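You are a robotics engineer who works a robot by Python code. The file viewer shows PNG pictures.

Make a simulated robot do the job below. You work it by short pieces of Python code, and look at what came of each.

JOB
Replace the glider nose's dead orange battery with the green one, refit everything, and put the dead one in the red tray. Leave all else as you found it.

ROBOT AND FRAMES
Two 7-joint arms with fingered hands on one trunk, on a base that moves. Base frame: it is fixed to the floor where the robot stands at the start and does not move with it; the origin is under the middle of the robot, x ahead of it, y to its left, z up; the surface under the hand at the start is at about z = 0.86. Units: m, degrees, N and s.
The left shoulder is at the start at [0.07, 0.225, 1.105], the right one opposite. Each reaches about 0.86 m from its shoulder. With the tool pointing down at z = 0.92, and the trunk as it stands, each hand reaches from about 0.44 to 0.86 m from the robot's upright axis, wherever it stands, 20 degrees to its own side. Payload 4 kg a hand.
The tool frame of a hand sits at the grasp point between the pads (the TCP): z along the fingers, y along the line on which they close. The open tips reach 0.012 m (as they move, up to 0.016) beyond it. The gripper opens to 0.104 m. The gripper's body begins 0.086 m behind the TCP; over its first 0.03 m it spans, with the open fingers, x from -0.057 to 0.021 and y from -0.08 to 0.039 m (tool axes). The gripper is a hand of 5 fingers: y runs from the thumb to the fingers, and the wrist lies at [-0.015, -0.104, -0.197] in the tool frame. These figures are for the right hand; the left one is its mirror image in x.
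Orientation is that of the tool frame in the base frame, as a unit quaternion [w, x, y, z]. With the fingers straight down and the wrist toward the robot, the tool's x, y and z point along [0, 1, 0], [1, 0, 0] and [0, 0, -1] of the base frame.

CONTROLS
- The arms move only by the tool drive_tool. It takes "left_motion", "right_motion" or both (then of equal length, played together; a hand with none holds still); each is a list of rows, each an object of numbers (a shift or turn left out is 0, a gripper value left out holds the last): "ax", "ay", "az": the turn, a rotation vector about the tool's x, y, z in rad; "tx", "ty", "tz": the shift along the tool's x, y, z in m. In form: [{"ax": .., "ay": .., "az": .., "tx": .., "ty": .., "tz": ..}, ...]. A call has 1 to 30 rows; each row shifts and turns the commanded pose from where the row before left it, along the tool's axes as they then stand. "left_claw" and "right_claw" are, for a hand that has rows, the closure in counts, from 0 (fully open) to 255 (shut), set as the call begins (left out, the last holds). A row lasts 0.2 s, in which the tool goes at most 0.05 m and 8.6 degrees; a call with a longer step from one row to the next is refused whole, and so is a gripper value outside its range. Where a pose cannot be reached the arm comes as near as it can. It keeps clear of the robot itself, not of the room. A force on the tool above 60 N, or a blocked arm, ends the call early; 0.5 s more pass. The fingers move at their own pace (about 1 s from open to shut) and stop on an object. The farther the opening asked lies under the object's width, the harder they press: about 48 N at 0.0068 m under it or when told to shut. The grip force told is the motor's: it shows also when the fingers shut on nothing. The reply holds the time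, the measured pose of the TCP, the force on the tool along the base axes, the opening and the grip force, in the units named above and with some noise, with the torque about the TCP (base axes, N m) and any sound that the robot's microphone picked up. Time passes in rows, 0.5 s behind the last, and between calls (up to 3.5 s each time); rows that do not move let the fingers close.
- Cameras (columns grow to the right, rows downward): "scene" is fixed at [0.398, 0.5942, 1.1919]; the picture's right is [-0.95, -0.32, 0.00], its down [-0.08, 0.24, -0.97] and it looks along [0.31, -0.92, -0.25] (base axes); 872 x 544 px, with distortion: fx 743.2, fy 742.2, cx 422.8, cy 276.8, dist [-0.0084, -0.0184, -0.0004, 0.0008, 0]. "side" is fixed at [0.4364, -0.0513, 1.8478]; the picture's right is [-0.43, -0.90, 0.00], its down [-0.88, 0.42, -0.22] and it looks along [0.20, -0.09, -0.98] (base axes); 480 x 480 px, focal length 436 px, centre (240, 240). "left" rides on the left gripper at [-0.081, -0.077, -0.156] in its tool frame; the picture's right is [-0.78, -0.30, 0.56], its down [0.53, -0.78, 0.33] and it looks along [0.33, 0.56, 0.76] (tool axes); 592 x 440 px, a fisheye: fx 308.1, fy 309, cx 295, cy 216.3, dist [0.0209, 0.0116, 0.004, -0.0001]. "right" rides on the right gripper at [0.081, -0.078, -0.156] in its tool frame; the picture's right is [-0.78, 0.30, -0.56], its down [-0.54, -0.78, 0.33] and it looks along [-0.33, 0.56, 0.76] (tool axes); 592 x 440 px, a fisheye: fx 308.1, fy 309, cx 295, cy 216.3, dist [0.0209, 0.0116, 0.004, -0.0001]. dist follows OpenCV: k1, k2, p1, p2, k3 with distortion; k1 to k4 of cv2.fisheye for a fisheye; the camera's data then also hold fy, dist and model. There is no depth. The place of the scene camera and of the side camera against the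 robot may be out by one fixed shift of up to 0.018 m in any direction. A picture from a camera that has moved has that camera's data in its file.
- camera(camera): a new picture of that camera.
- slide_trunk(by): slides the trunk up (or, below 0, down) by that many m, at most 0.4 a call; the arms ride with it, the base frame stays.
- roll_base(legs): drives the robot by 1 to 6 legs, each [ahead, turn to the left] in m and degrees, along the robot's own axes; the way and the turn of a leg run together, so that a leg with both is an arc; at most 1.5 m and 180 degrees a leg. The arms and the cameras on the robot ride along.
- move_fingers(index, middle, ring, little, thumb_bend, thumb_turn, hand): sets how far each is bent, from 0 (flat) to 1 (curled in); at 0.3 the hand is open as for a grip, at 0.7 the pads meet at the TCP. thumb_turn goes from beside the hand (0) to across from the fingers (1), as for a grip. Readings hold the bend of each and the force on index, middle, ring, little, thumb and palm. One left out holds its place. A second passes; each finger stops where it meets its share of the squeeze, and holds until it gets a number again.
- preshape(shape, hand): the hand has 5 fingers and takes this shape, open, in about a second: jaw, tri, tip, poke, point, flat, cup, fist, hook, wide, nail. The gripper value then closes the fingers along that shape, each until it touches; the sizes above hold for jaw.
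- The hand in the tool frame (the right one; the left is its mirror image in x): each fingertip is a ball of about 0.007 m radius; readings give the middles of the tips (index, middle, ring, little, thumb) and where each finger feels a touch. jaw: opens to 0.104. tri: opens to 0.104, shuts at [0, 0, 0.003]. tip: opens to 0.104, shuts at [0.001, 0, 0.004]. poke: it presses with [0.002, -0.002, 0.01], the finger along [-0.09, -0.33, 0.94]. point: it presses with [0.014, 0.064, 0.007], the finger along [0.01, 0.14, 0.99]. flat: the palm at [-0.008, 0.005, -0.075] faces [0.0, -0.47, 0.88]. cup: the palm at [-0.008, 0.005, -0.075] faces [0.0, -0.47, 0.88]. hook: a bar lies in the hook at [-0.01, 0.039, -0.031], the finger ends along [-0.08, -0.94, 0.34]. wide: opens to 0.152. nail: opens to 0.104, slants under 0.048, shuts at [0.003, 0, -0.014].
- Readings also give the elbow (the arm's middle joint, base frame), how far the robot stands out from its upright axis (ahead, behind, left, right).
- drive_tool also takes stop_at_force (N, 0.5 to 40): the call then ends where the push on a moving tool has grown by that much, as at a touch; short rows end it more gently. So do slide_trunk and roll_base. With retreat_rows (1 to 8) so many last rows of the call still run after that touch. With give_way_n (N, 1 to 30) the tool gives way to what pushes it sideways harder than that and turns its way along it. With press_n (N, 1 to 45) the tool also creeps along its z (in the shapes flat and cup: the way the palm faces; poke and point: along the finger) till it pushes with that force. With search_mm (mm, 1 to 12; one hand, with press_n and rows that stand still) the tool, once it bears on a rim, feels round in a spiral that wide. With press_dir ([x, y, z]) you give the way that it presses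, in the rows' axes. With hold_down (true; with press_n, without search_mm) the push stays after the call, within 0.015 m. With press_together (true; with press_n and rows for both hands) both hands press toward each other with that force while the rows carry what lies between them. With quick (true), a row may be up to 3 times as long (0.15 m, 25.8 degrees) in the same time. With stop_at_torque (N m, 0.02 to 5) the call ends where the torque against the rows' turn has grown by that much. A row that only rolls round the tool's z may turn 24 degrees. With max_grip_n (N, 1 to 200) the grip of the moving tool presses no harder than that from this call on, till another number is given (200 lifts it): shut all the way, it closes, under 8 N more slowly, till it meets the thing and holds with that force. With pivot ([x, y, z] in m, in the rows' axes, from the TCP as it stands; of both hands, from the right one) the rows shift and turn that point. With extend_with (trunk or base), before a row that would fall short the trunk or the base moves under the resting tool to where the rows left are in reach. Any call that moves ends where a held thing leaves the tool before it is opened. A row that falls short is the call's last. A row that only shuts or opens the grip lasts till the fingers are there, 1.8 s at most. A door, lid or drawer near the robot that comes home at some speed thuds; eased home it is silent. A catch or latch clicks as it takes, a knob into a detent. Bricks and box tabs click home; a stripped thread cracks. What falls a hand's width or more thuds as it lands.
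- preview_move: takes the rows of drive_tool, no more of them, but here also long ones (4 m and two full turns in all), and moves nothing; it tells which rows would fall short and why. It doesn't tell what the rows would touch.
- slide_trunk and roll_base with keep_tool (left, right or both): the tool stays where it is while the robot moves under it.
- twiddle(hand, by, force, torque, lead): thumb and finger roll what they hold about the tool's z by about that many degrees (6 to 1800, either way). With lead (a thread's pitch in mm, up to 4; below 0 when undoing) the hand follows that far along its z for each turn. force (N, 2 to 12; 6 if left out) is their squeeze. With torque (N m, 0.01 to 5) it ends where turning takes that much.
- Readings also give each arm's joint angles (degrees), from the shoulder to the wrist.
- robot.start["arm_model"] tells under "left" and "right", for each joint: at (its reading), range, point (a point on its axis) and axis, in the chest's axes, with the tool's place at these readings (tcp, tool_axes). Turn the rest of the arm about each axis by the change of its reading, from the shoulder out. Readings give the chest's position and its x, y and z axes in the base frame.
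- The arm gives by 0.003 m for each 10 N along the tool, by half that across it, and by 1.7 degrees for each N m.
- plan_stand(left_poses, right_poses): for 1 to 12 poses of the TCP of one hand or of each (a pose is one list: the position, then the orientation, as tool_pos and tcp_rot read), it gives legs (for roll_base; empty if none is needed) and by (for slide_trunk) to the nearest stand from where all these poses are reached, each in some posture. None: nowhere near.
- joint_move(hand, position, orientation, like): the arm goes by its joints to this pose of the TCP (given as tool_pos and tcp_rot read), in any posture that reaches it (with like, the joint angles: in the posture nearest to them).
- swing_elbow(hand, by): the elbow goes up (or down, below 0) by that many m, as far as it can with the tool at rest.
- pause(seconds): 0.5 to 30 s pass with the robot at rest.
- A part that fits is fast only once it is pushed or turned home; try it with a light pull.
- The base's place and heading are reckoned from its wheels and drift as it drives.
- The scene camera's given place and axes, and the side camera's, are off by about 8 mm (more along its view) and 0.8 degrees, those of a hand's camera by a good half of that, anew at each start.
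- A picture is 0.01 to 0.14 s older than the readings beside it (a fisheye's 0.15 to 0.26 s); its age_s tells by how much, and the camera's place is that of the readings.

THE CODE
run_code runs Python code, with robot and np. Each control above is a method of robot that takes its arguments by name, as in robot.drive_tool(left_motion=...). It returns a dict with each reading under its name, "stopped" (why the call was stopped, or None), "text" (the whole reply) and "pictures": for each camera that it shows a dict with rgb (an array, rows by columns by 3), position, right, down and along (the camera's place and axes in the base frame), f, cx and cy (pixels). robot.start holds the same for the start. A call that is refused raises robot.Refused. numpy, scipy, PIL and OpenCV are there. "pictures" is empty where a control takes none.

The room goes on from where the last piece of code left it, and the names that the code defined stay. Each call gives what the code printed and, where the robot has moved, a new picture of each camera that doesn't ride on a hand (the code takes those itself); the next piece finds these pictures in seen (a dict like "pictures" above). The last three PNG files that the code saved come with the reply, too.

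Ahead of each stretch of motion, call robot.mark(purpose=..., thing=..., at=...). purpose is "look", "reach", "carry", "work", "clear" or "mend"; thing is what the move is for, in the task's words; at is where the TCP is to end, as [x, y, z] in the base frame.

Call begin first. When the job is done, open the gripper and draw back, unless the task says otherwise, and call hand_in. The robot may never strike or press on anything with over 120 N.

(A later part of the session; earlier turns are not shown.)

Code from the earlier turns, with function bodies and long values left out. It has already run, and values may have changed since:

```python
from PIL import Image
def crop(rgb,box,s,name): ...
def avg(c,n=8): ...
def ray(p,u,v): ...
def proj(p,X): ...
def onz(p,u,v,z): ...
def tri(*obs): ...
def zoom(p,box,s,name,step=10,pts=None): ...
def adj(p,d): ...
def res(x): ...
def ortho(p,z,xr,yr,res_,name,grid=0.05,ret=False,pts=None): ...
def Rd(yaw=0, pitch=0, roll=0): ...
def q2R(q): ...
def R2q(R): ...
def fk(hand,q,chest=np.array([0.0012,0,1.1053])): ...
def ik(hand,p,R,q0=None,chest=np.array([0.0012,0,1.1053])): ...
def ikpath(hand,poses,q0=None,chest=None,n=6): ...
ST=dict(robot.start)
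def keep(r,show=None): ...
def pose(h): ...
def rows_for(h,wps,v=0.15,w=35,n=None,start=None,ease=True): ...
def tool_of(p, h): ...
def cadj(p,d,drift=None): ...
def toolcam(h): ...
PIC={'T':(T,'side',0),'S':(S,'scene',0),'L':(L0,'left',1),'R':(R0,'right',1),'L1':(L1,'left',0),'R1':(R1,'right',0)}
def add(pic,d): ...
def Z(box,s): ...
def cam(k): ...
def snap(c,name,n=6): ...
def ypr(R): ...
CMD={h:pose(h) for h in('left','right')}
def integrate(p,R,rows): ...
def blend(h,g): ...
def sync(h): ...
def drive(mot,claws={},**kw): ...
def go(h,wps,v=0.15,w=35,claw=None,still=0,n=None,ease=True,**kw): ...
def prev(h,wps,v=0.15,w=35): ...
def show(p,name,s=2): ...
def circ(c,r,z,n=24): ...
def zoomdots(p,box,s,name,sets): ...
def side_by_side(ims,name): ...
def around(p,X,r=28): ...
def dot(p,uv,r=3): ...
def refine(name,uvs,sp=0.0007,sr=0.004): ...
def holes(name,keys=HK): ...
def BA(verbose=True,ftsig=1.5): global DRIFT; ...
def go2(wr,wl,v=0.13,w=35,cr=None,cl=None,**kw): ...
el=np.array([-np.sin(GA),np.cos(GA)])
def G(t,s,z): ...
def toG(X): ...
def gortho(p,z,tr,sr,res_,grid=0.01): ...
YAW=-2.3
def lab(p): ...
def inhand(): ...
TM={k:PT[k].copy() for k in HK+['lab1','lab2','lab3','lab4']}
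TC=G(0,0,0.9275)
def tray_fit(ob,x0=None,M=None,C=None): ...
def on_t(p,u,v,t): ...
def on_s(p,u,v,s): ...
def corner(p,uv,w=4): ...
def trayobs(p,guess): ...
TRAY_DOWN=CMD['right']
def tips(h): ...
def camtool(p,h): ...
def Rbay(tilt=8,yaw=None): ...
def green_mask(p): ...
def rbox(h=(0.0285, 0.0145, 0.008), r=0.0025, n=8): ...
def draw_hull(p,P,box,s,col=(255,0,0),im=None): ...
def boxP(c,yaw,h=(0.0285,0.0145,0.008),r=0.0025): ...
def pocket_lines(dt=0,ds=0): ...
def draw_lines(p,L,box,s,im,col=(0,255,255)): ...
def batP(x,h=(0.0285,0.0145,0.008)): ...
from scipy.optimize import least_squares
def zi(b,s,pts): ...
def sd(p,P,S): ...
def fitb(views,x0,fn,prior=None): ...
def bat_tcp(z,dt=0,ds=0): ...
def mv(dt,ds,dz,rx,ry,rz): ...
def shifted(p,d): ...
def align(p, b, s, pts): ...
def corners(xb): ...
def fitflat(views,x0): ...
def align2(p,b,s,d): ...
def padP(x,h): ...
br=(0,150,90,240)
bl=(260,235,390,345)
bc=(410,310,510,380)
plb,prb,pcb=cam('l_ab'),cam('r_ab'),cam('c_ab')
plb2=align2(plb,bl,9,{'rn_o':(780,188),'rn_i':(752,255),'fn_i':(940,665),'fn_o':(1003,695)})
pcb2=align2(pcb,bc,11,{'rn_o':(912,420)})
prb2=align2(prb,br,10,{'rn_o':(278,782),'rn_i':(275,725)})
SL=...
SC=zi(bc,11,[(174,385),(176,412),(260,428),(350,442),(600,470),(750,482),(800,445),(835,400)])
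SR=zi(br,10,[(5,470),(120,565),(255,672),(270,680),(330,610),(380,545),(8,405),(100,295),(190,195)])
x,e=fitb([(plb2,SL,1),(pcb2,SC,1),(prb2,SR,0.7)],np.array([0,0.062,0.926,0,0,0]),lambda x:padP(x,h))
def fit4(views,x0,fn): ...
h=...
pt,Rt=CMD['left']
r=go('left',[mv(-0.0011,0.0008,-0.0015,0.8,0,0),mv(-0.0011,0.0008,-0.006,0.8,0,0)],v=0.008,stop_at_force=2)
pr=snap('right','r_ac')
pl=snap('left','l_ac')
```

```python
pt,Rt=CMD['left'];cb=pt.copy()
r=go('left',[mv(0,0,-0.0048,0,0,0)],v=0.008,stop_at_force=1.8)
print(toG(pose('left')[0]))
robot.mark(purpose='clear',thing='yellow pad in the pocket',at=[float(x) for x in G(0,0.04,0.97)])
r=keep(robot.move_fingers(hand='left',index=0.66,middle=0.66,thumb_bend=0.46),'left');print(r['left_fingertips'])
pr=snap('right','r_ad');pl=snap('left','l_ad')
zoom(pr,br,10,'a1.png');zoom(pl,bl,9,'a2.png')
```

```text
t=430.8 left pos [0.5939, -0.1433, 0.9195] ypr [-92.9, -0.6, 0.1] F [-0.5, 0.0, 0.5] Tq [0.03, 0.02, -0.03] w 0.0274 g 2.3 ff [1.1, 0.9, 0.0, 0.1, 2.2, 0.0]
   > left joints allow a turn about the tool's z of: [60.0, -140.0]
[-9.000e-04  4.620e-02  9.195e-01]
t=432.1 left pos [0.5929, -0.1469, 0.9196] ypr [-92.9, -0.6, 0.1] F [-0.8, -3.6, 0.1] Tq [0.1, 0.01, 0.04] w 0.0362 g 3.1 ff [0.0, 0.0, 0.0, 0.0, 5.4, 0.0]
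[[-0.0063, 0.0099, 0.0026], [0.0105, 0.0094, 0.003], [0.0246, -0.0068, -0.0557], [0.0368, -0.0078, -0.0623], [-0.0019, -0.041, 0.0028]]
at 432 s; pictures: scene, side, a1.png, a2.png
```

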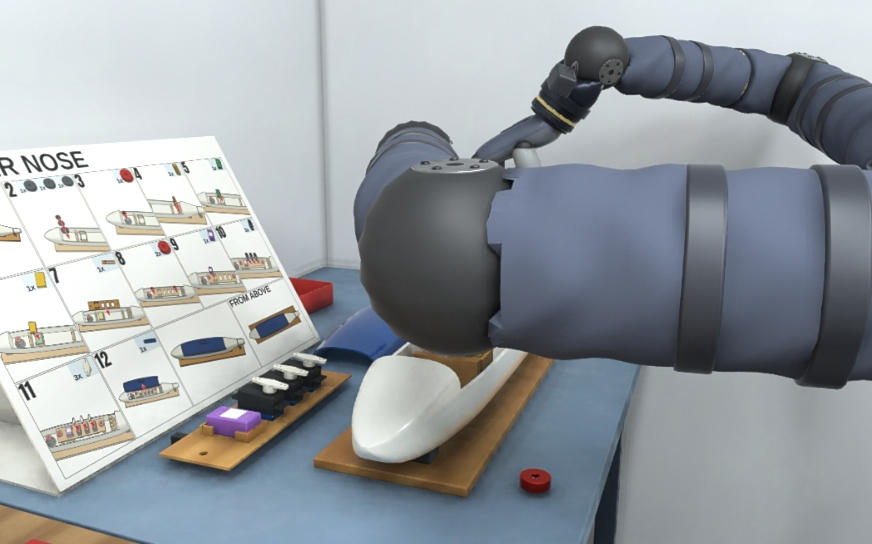

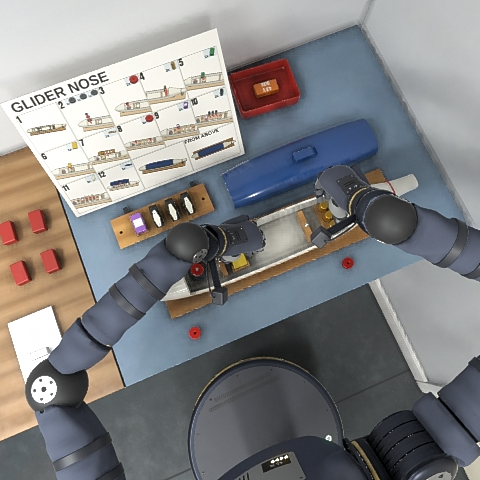

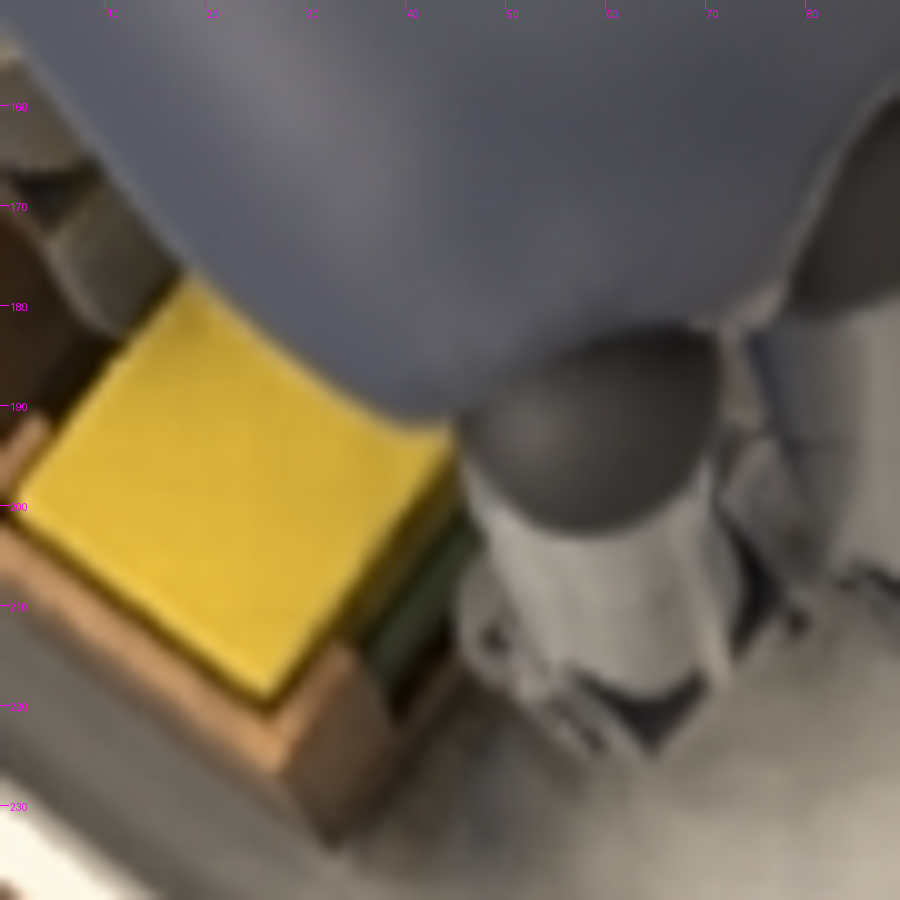

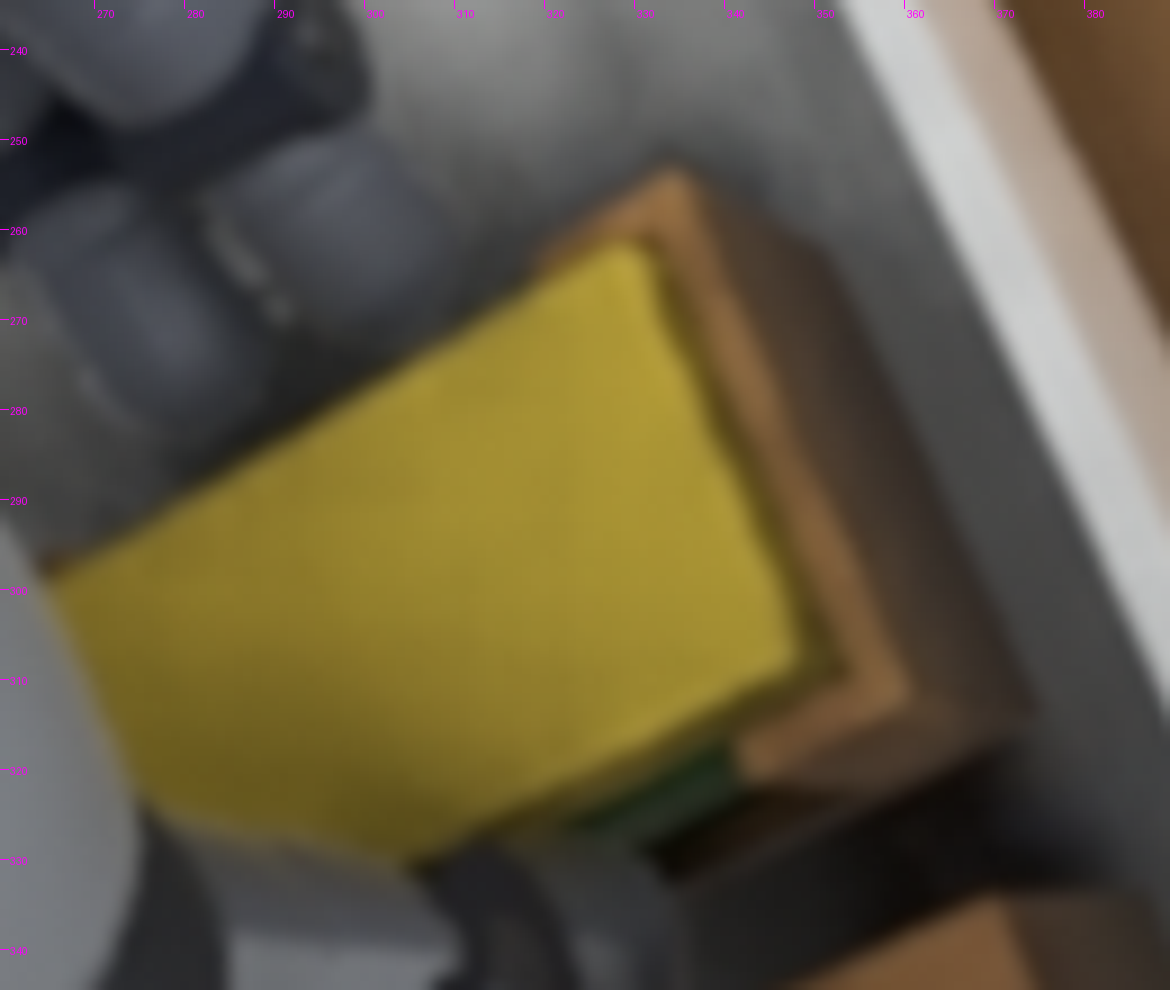

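```python
print(ST['left_touch'])
pt,Rt=CMD['left'];cb=pt+np.r_[0.041*el,-0.003]
r=go('left',[mv(0,-0.0008,0.003,6,0,0),mv(0,-0.001,0.015,8,0,0),mv(0,-0.006,0.045,8,0,0)],v=0.035,w=12)
pr=snap('right','r_ae');pl=snap('left','l_ae');pc=snap('scene','c_ae')
zoom(pr,br,10,'a1.png');zoom(pl,(290,235,420,375),7,'a2.png');zoom(pc,bc,11,'a3.png')
```

```text
[None, None, None, None, [0.0014, -0.0534, -0.0188]]
t=434.5 left pos [0.5934, -0.1499, 0.9586] ypr [-92.9, -8.7, -0.2] F [0.2, 0.2, 0.0] Tq [0.01, 0.04, -0.03] w 0.0424 g 0.1 ff [0.1, 0.0, 0.1, 0.1, 0.0, 0.1]
   > left joints allow a turn about the tool's z of: [40.0, -110.0]
at 435 s; pictures: scene, side, a1.png, a2.png, a3.png
```

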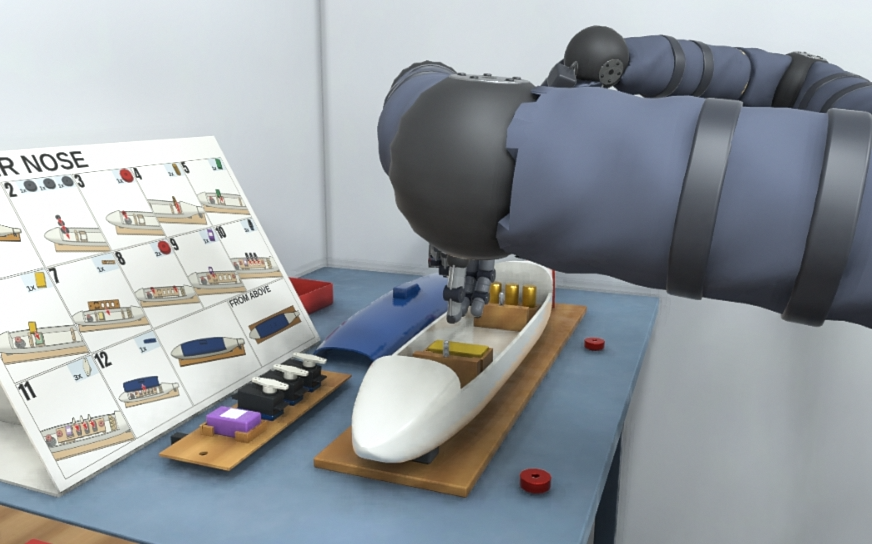

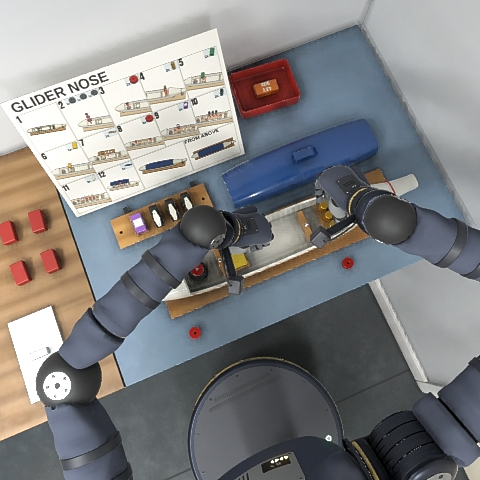

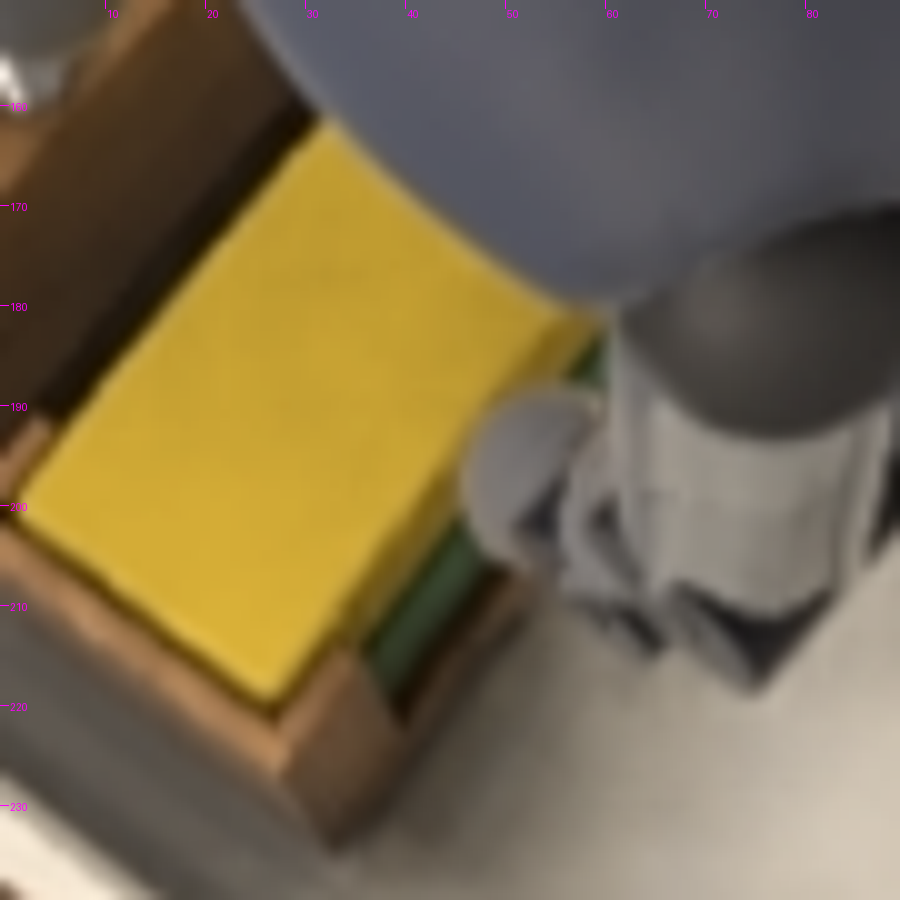

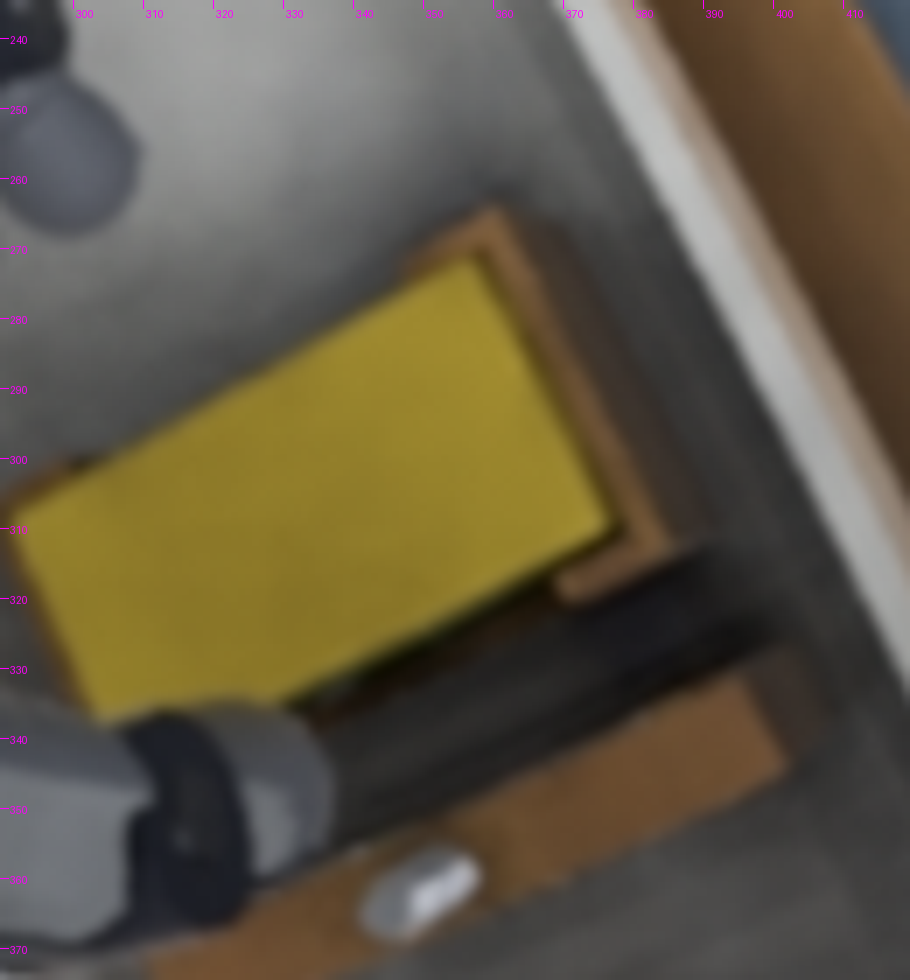

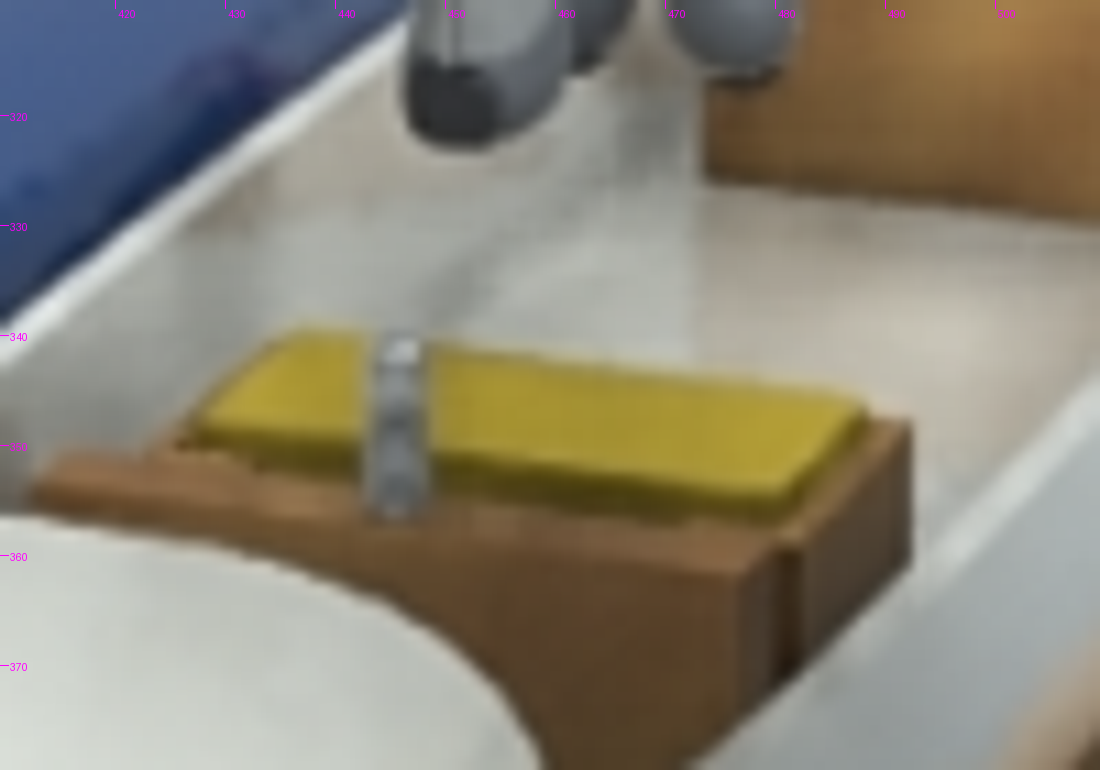

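```python
print([(k,v[1]) for k,v in PIC.items()])
print(TRAY_DOWN[0],ypr(TRAY_DOWN[1])); print({k:np.round(v,4).tolist() for k,v in TM.items()})
```

```text
[('T', 'side'), ('S', 'scene'), ('L', 'left'), ('R', 'right'), ('L1', 'left'), ('R1', 'right'), ('R2', 'right'), ('R3', 'right'), ('L3', 'left'), ('R4', 'right'), ('R5', 'right'), ('L5', 'left'), ('T5', 'side'), ('R6', 'right'), ('R7', 'right'), ('R8', 'right'), ('R9', 'right'), ('R10', 'right'), ('R11', 'right'), ('R12', 'right'), ('T12', 'side'), ('R13', 'right'), ('R14', 'right'), ('R15', 'right'), ('R16', 'right'), ('L17', 'left'), ('R17', 'right'), ('S17', 'scene'), ('L18', 'left'), ('L19', 'left'), ('R19', 'right'), ('S19', 'scene'), ('L20', 'left'), ('S20', 'scene'), ('L21', 'left'), ('R21', 'right'), ('R22', 'right'), ('L22', 'left'), ('R23', 'right'), ('L23', 'left'), ('R24', 'right'), ('R25', 'right'), ('L25', 'left'), ('S25', 'scene'), ('R26', 'right'), ('R27', 'right'), ('R28', 'right'), ('L28', 'left'), ('S28', 'scene'), ('R29', 'right'), ('S29', 'scene'), ('R30', 'right'), ('S30', 'scene'), ('L30', 'left'), ('R31', 'right'), ('S31', 'scene'), ('R32', 'right'), ('S32', 'scene'), ('R33', 'right'), ('S33', 'scene'), ('L33', 'left'), ('S34', 'scene'), ('R35', 'right'), ('S35', 'scene'), ('L36', 'left'), ('R36', 'right'), ('L37', 'left'), ('R37', 'right'), ('L38', 'left'), ('L39', 'left'), ('R39', 'right'), ('R40', 'right'), ('L40', 'left'), ('R41', 'right'), ('L41', 'left'), ('R42', 'right'), ('R43', 'right'), ('L43', 'left'), ('R44', 'right'), ('L44', 'left'), ('R45', 'right'), ('L45', 'left'), ('s_a', 'side'), ('c_a', 'scene'), ('r_a', 'right'), ('r_b', 'right'), ('r_c', 'right'), ('s_b', 'side'), ('c_b', 'scene'), ('r_d', 'right'), ('l_d', 'left'), ('r_e', 'right'), ('l_e', 'left'), ('c_e', 'scene'), ('r_f',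 'right'), ('l_f', 'left'), ('c_f', 'scene'), ('r_g', 'right'), ('r_h', 'right'), ('l_h', 'left'), ('c_h', 'scene'), ('r_i', 'right'), ('l_i', 'left'), ('r_j', 'right'), ('l_j', 'left'), ('r_k', 'right'), ('l_k', 'left'), ('r_l', 'right'), ('l_l', 'left'), ('s_l', 'side'), ('r_m', 'right'), ('l_m', 'left'), ('r_n', 'right'), ('l_n', 'left'), ('r_o', 'right'), ('l_o', 'left'), ('r_p', 'right'), ('l_p', 'left'), ('r_q', 'right'), ('l_q', 'left'), ('r_s', 'right'), ('l_s', 'left'), ('r_t', 'right'), ('l_t', 'left'), ('r_u', 'right'), ('l_u', 'left'), ('r_v', 'right'), ('l_v', 'left'), ('r_w', 'right'), ('l_w', 'left'), ('r_x', 'right'), ('l_x', 'left'), ('r_y', 'right'), ('l_y', 'left'), ('r_z', 'right'), ('l_z', 'left'), ('r_aa', 'right'), ('l_aa', 'left'), ('c_aa', 'scene'), ('r_ab', 'right'), ('l_ab', 'left'), ('c_ab', 'scene'), ('r_ac', 'right'), ('l_ac', 'left'), ('r_ad', 'right'), ('l_ad', 'left'), ('r_ae', 'right'), ('l_ae', 'left'), ('c_ae', 'scene')]
[ 0.7577 -0.0232  0.8783] [-1.5, 0.3, -1.3]
{'h1a': [0.5989, -0.1783, 0.9501], 'h1b': [0.5673, -0.1774, 0.9503], 'h2a': [0.5975, -0.216, 0.9502], 'h2b': [0.5658, -0.2149, 0.9507], 'h3a': [0.5962, -0.2534, 0.9502], 'h3b': [0.5645, -0.2523, 0.9506], 'lab1': [0.6041, -0.1255, 0.9445], 'lab2': [0.6032, -0.1437, 0.9444], 'lab3': [0.5857, -0.143, 0.9448], 'lab4': [0.5862, -0.1247, 0.9443], 't_ff': [0.6333, -0.0767, 0.9275], 't_fn': [0.5618, -0.0739, 0.9275], 't_rf': [0.6241, -0.3051, 0.9275], 't_rn': [0.5526, -0.3023, 0.9275], 'holeF': [0.597, -0.0889, 0.9275], 'holeR': [0.5889, -0.2901, 0.9275]}
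at 435 s; pictures: none, as the robot has not moved
```

```python
def crop(p,box,s): 
    im=Image.fromarray(p['rgb']).crop(box);return im.resize((int(im.width*s),int(im.height*s)),Image.BICUBIC)
def cat(ims,name,vert=False):
    W_=max(i.width for i in ims) if vert else sum(i.width for i in ims);H_=sum(i.height for i in ims) if vert else max(i.height for i in ims)
    im=Image.new('RGB',(W_,H_));o=0
    for i in ims: im.paste(i,(0,o) if vert else (o,0));o+=i.height if vert else i.width
    im.save(name)
cat([crop(cam('S35'),(410,325,510,375),10),crop(cam('c_ae'),(410,325,510,375),10)],'a1.png',True)
cat([crop(cam('S33'),(140,200,420,490),3),crop(cam('S34'),(140,200,420,490),3)],'a2.png')
cat([crop(cam('R33'),(0,0,592,440),1.5),crop(cam('L33'),(0,0,592,440),1.5)],'a3.png')
print(TC,cam('L33')['position'],cam('R33')['position'])
```

```text
[ 0.59295 -0.1895   0.9275 ] [0.39677351 0.01757066 1.14362989] [0.68186958 0.06376244 1.03374215]
at 435 s; pictures: a1.png, a2.png, a3.png
```

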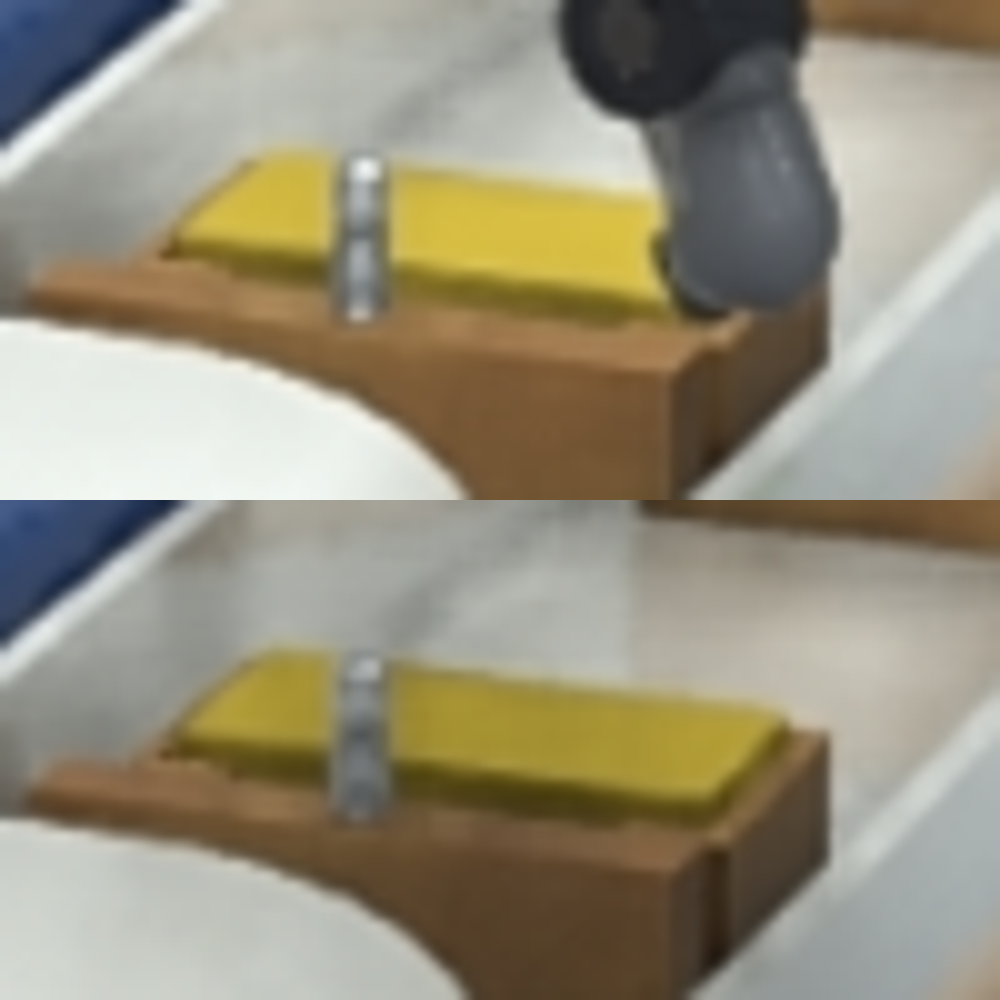

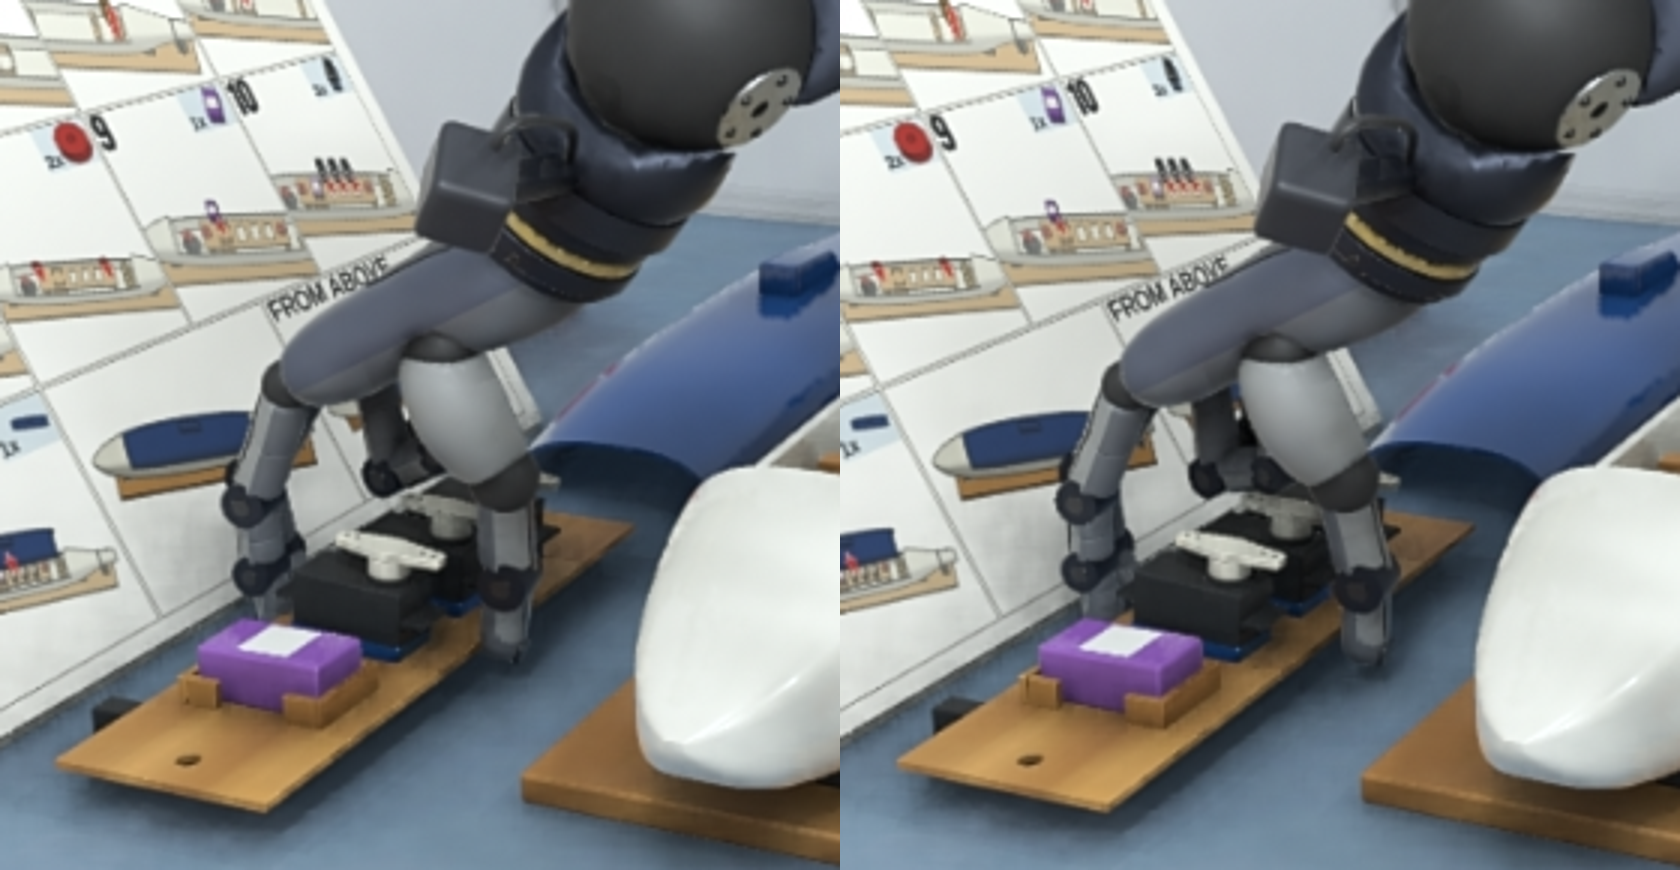

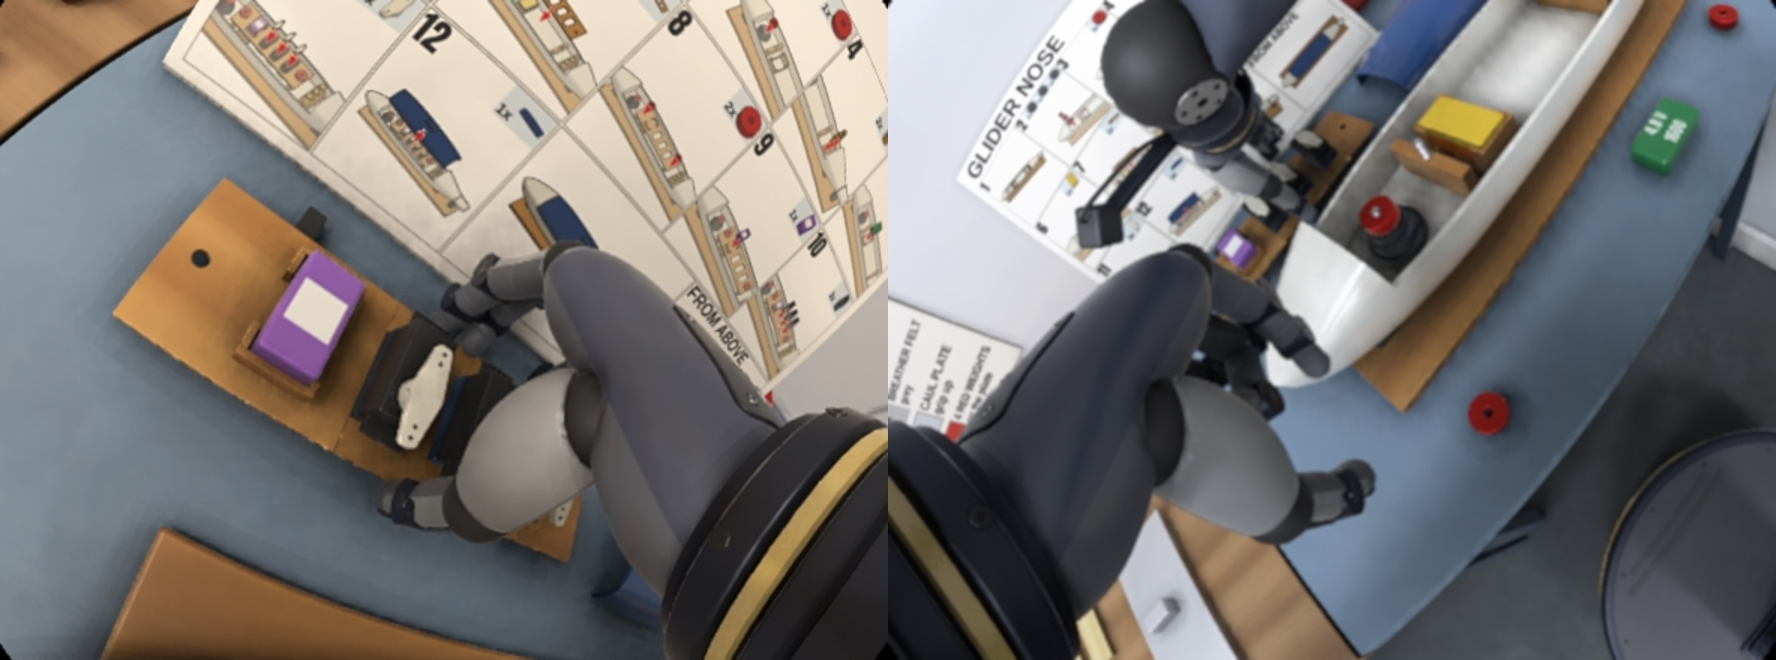

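```python
sync('left');sync('right')
TG=G(0.157,0.182-0.016,0.935)
robot.mark(purpose='reach',thing='servo tray',at=[float(x) for x in TG])
wl=[((0.585,-0.10,0.99),Rd(-80,-4)),((0.50,0.055,0.987),Rd(-25))]
wr=[((0.66,-0.30,1.02),Rd(YAW)),((0.745,-0.13,1.005),Rd(YAW+1)),(TG+[0,-0.003,0.03],Rd(YAW+1)),(TG,Rd(YAW+1))]
r=go2(wr,wl,v=0.13,w=30,cr=66,max_grip_n=30)
print(r['right_fingertips'],r['right_shape'],r['left_shape'],r['left_elbow'])
pr=snap('right','r_af');pl=snap('left','l_af');pc=snap('scene','c_af')
show(pr,'a1.png');zoom(pc,(140,280,380,490),5,'a2.png')
gortho(pr,0.875,(0.105,0.21),(0.05,0.31),0.0002).save('a3.png')
```

```text
t=438.1 right pos [0.7561, -0.0304, 0.934] ypr [-1.3, 0.2, -0.2] F [-0.9, 0.1, -0.7] Tq [-0.01, -0.01, 0.04] w 0.0772 g 0.0 ff [0.0, 0.0, 0.0, 0.1, 0.1, 0.0]
   > left joints allow a turn about the tool's z of: [230.0, -150.0]
   > right joints allow a turn about the tool's z of: [80.0, -40.0]
t=438.1 left pos [0.5022, 0.0563, 0.9862] ypr [-25.2, 0.1, 0.4] F [-0.1, -0.5, -0.2] Tq [0.03, -0.02, 0.0] w 0.0437 g 0.1 ff [0.1, 0.0, 0.1, 0.1, 0.1, 0.1]
   > left joints allow a turn about the tool's z of: [230.0, -150.0]
   > right joints allow a turn about the tool's z of: [80.0, -40.0]
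[[0.009, 0.0457, 0.0049], [-0.009, 0.0456, 0.004], [-0.0249, -0.0064, -0.0551], [-0.0371, -0.008, -0.0622], [-0.0001, -0.0472, 0.0032]] tri fingers [0.409, 0.4224, 1.1971]
at 438 s; pictures: scene, side, a1.png, a2.png, a3.png
```

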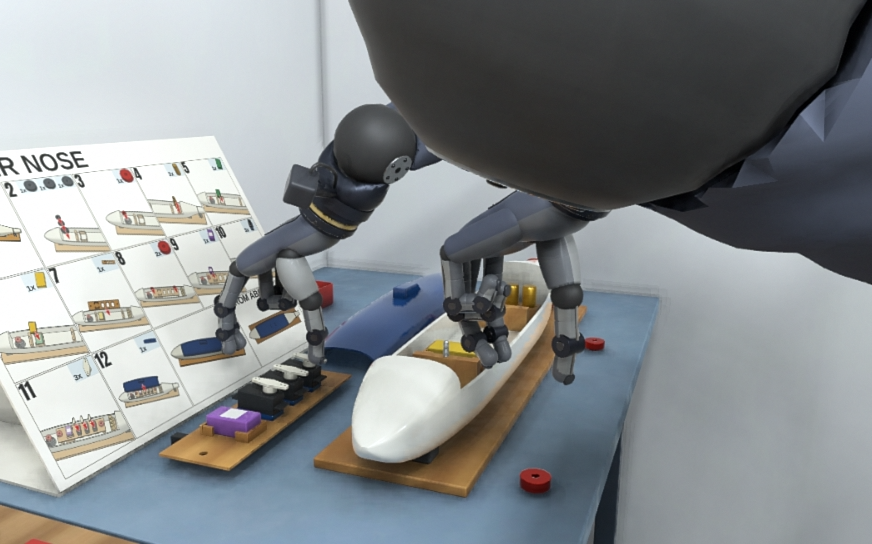

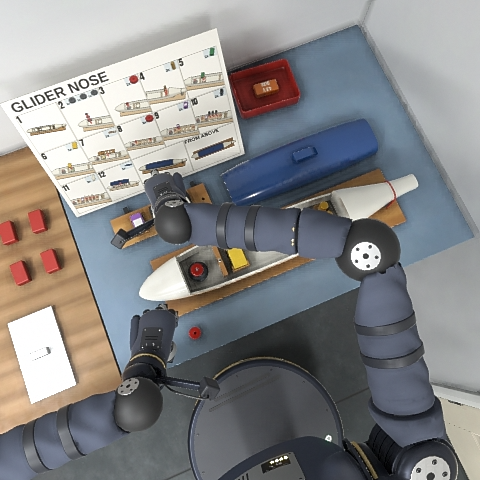

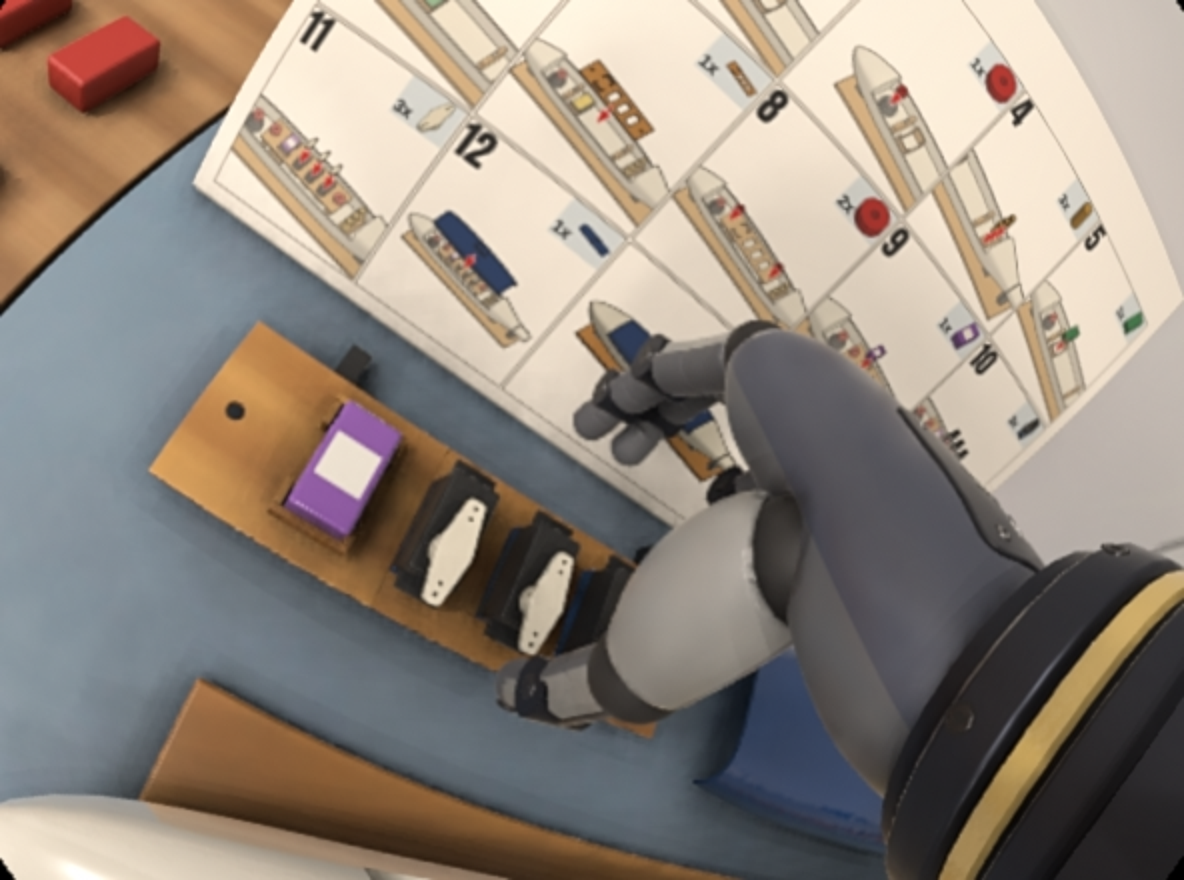

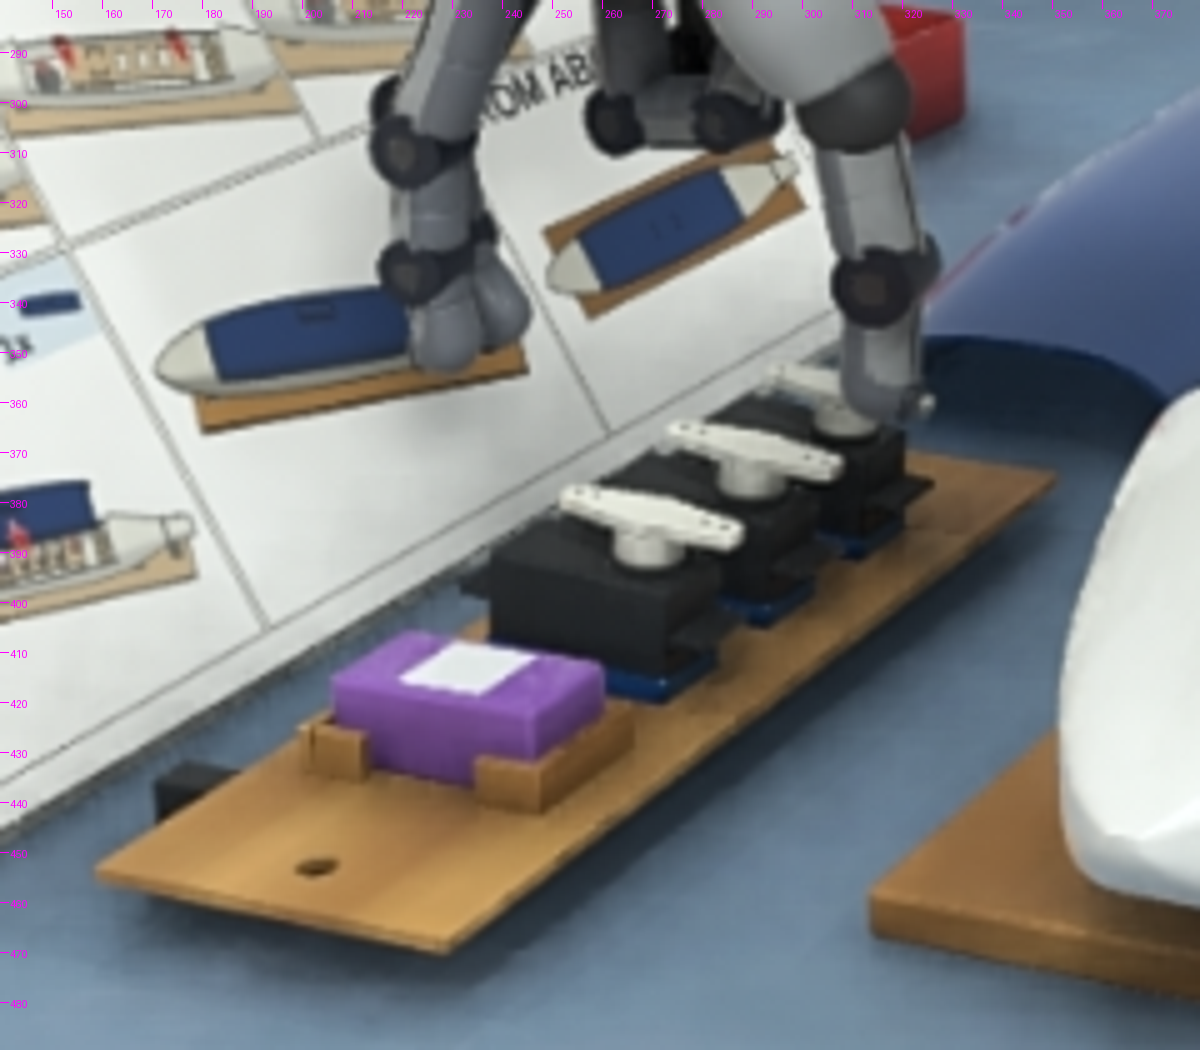

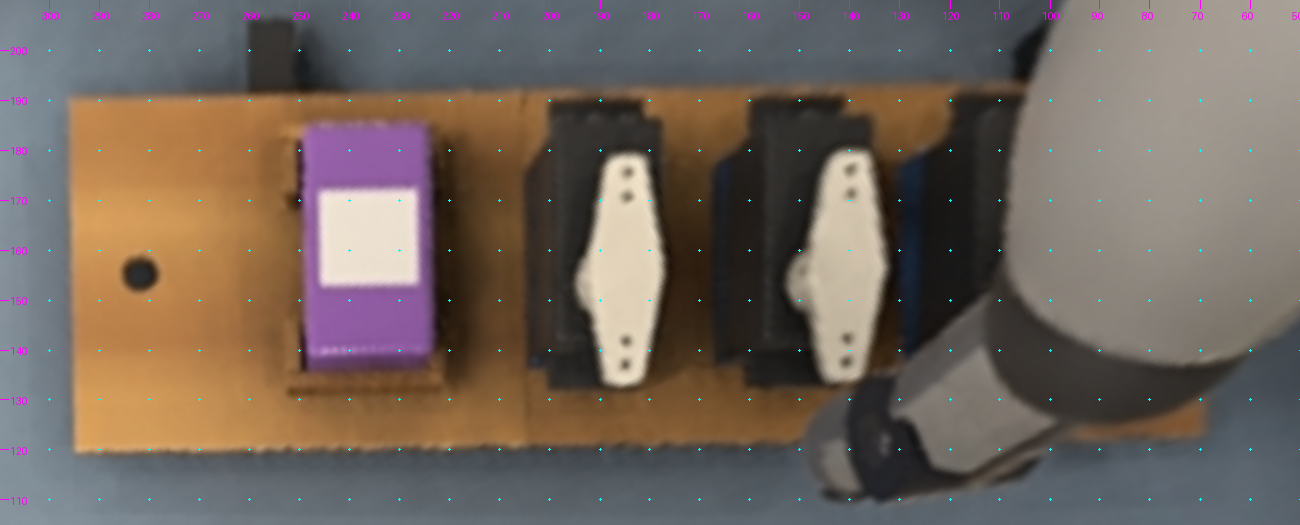

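```python
TG=G(0.1578,0.166,0.8772);RT=Rd(YAW+0.7)
robot.mark(purpose='reach',thing='servo tray',at=[float(x) for x in TG])
r=go('right',[(TG+[0,0,0.03],RT),(TG+[0,0,0.008],RT)],v=0.06)
r=go('right',[(TG,RT)],v=0.015,stop_at_force=3)
print(np.round([toG(q) for q in tips('right')[[0,1,4]]],4))
pr=snap('right','r_ag');pc=snap('scene','c_ag')
zoom(pc,(200,360,340,450),9,'a1.png',pts=proj(pc,tips('right')[[0,1,4]]))
cat([crop(cam('R33'),(240,170,380,370),4.5),crop(pr,(240,170,380,370),4.5)],'a2.png')
zoom(cam('S33'),(200,360,340,450),9,'a3.png')
```

```text
t=439.8 right pos [0.7571, -0.0292, 0.8863] ypr [-1.3, 0.3, -0.3] F [0.5, 0.1, -0.1] Tq [0.01, -0.02, 0.03] w 0.0772 g 0.1 ff [0.0, 0.1, 0.1, 0.0, 0.0, 0.0]
   > right joints allow a turn about the tool's z of: [70.0, -40.0]
t=441.0 right pos [0.7565, -0.0306, 0.877] ypr [-1.8, -0.3, -0.3] F [-0.9, -0.6, 0.3] Tq [-0.01, 0.01, 0.0] w 0.0772 g 0.1 ff [0.1, 0.0, 0.0, 0.0, 0.0, 0.0]
   > right joints allow a turn about the tool's z of: [70.0, -40.0]
[[0.2026 0.1747 0.8718]
 [0.2027 0.1567 0.8728]
 [0.1098 0.1648 0.8741]]
at 441 s; pictures: scene, side, a1.png, a2.png, a3.png
```

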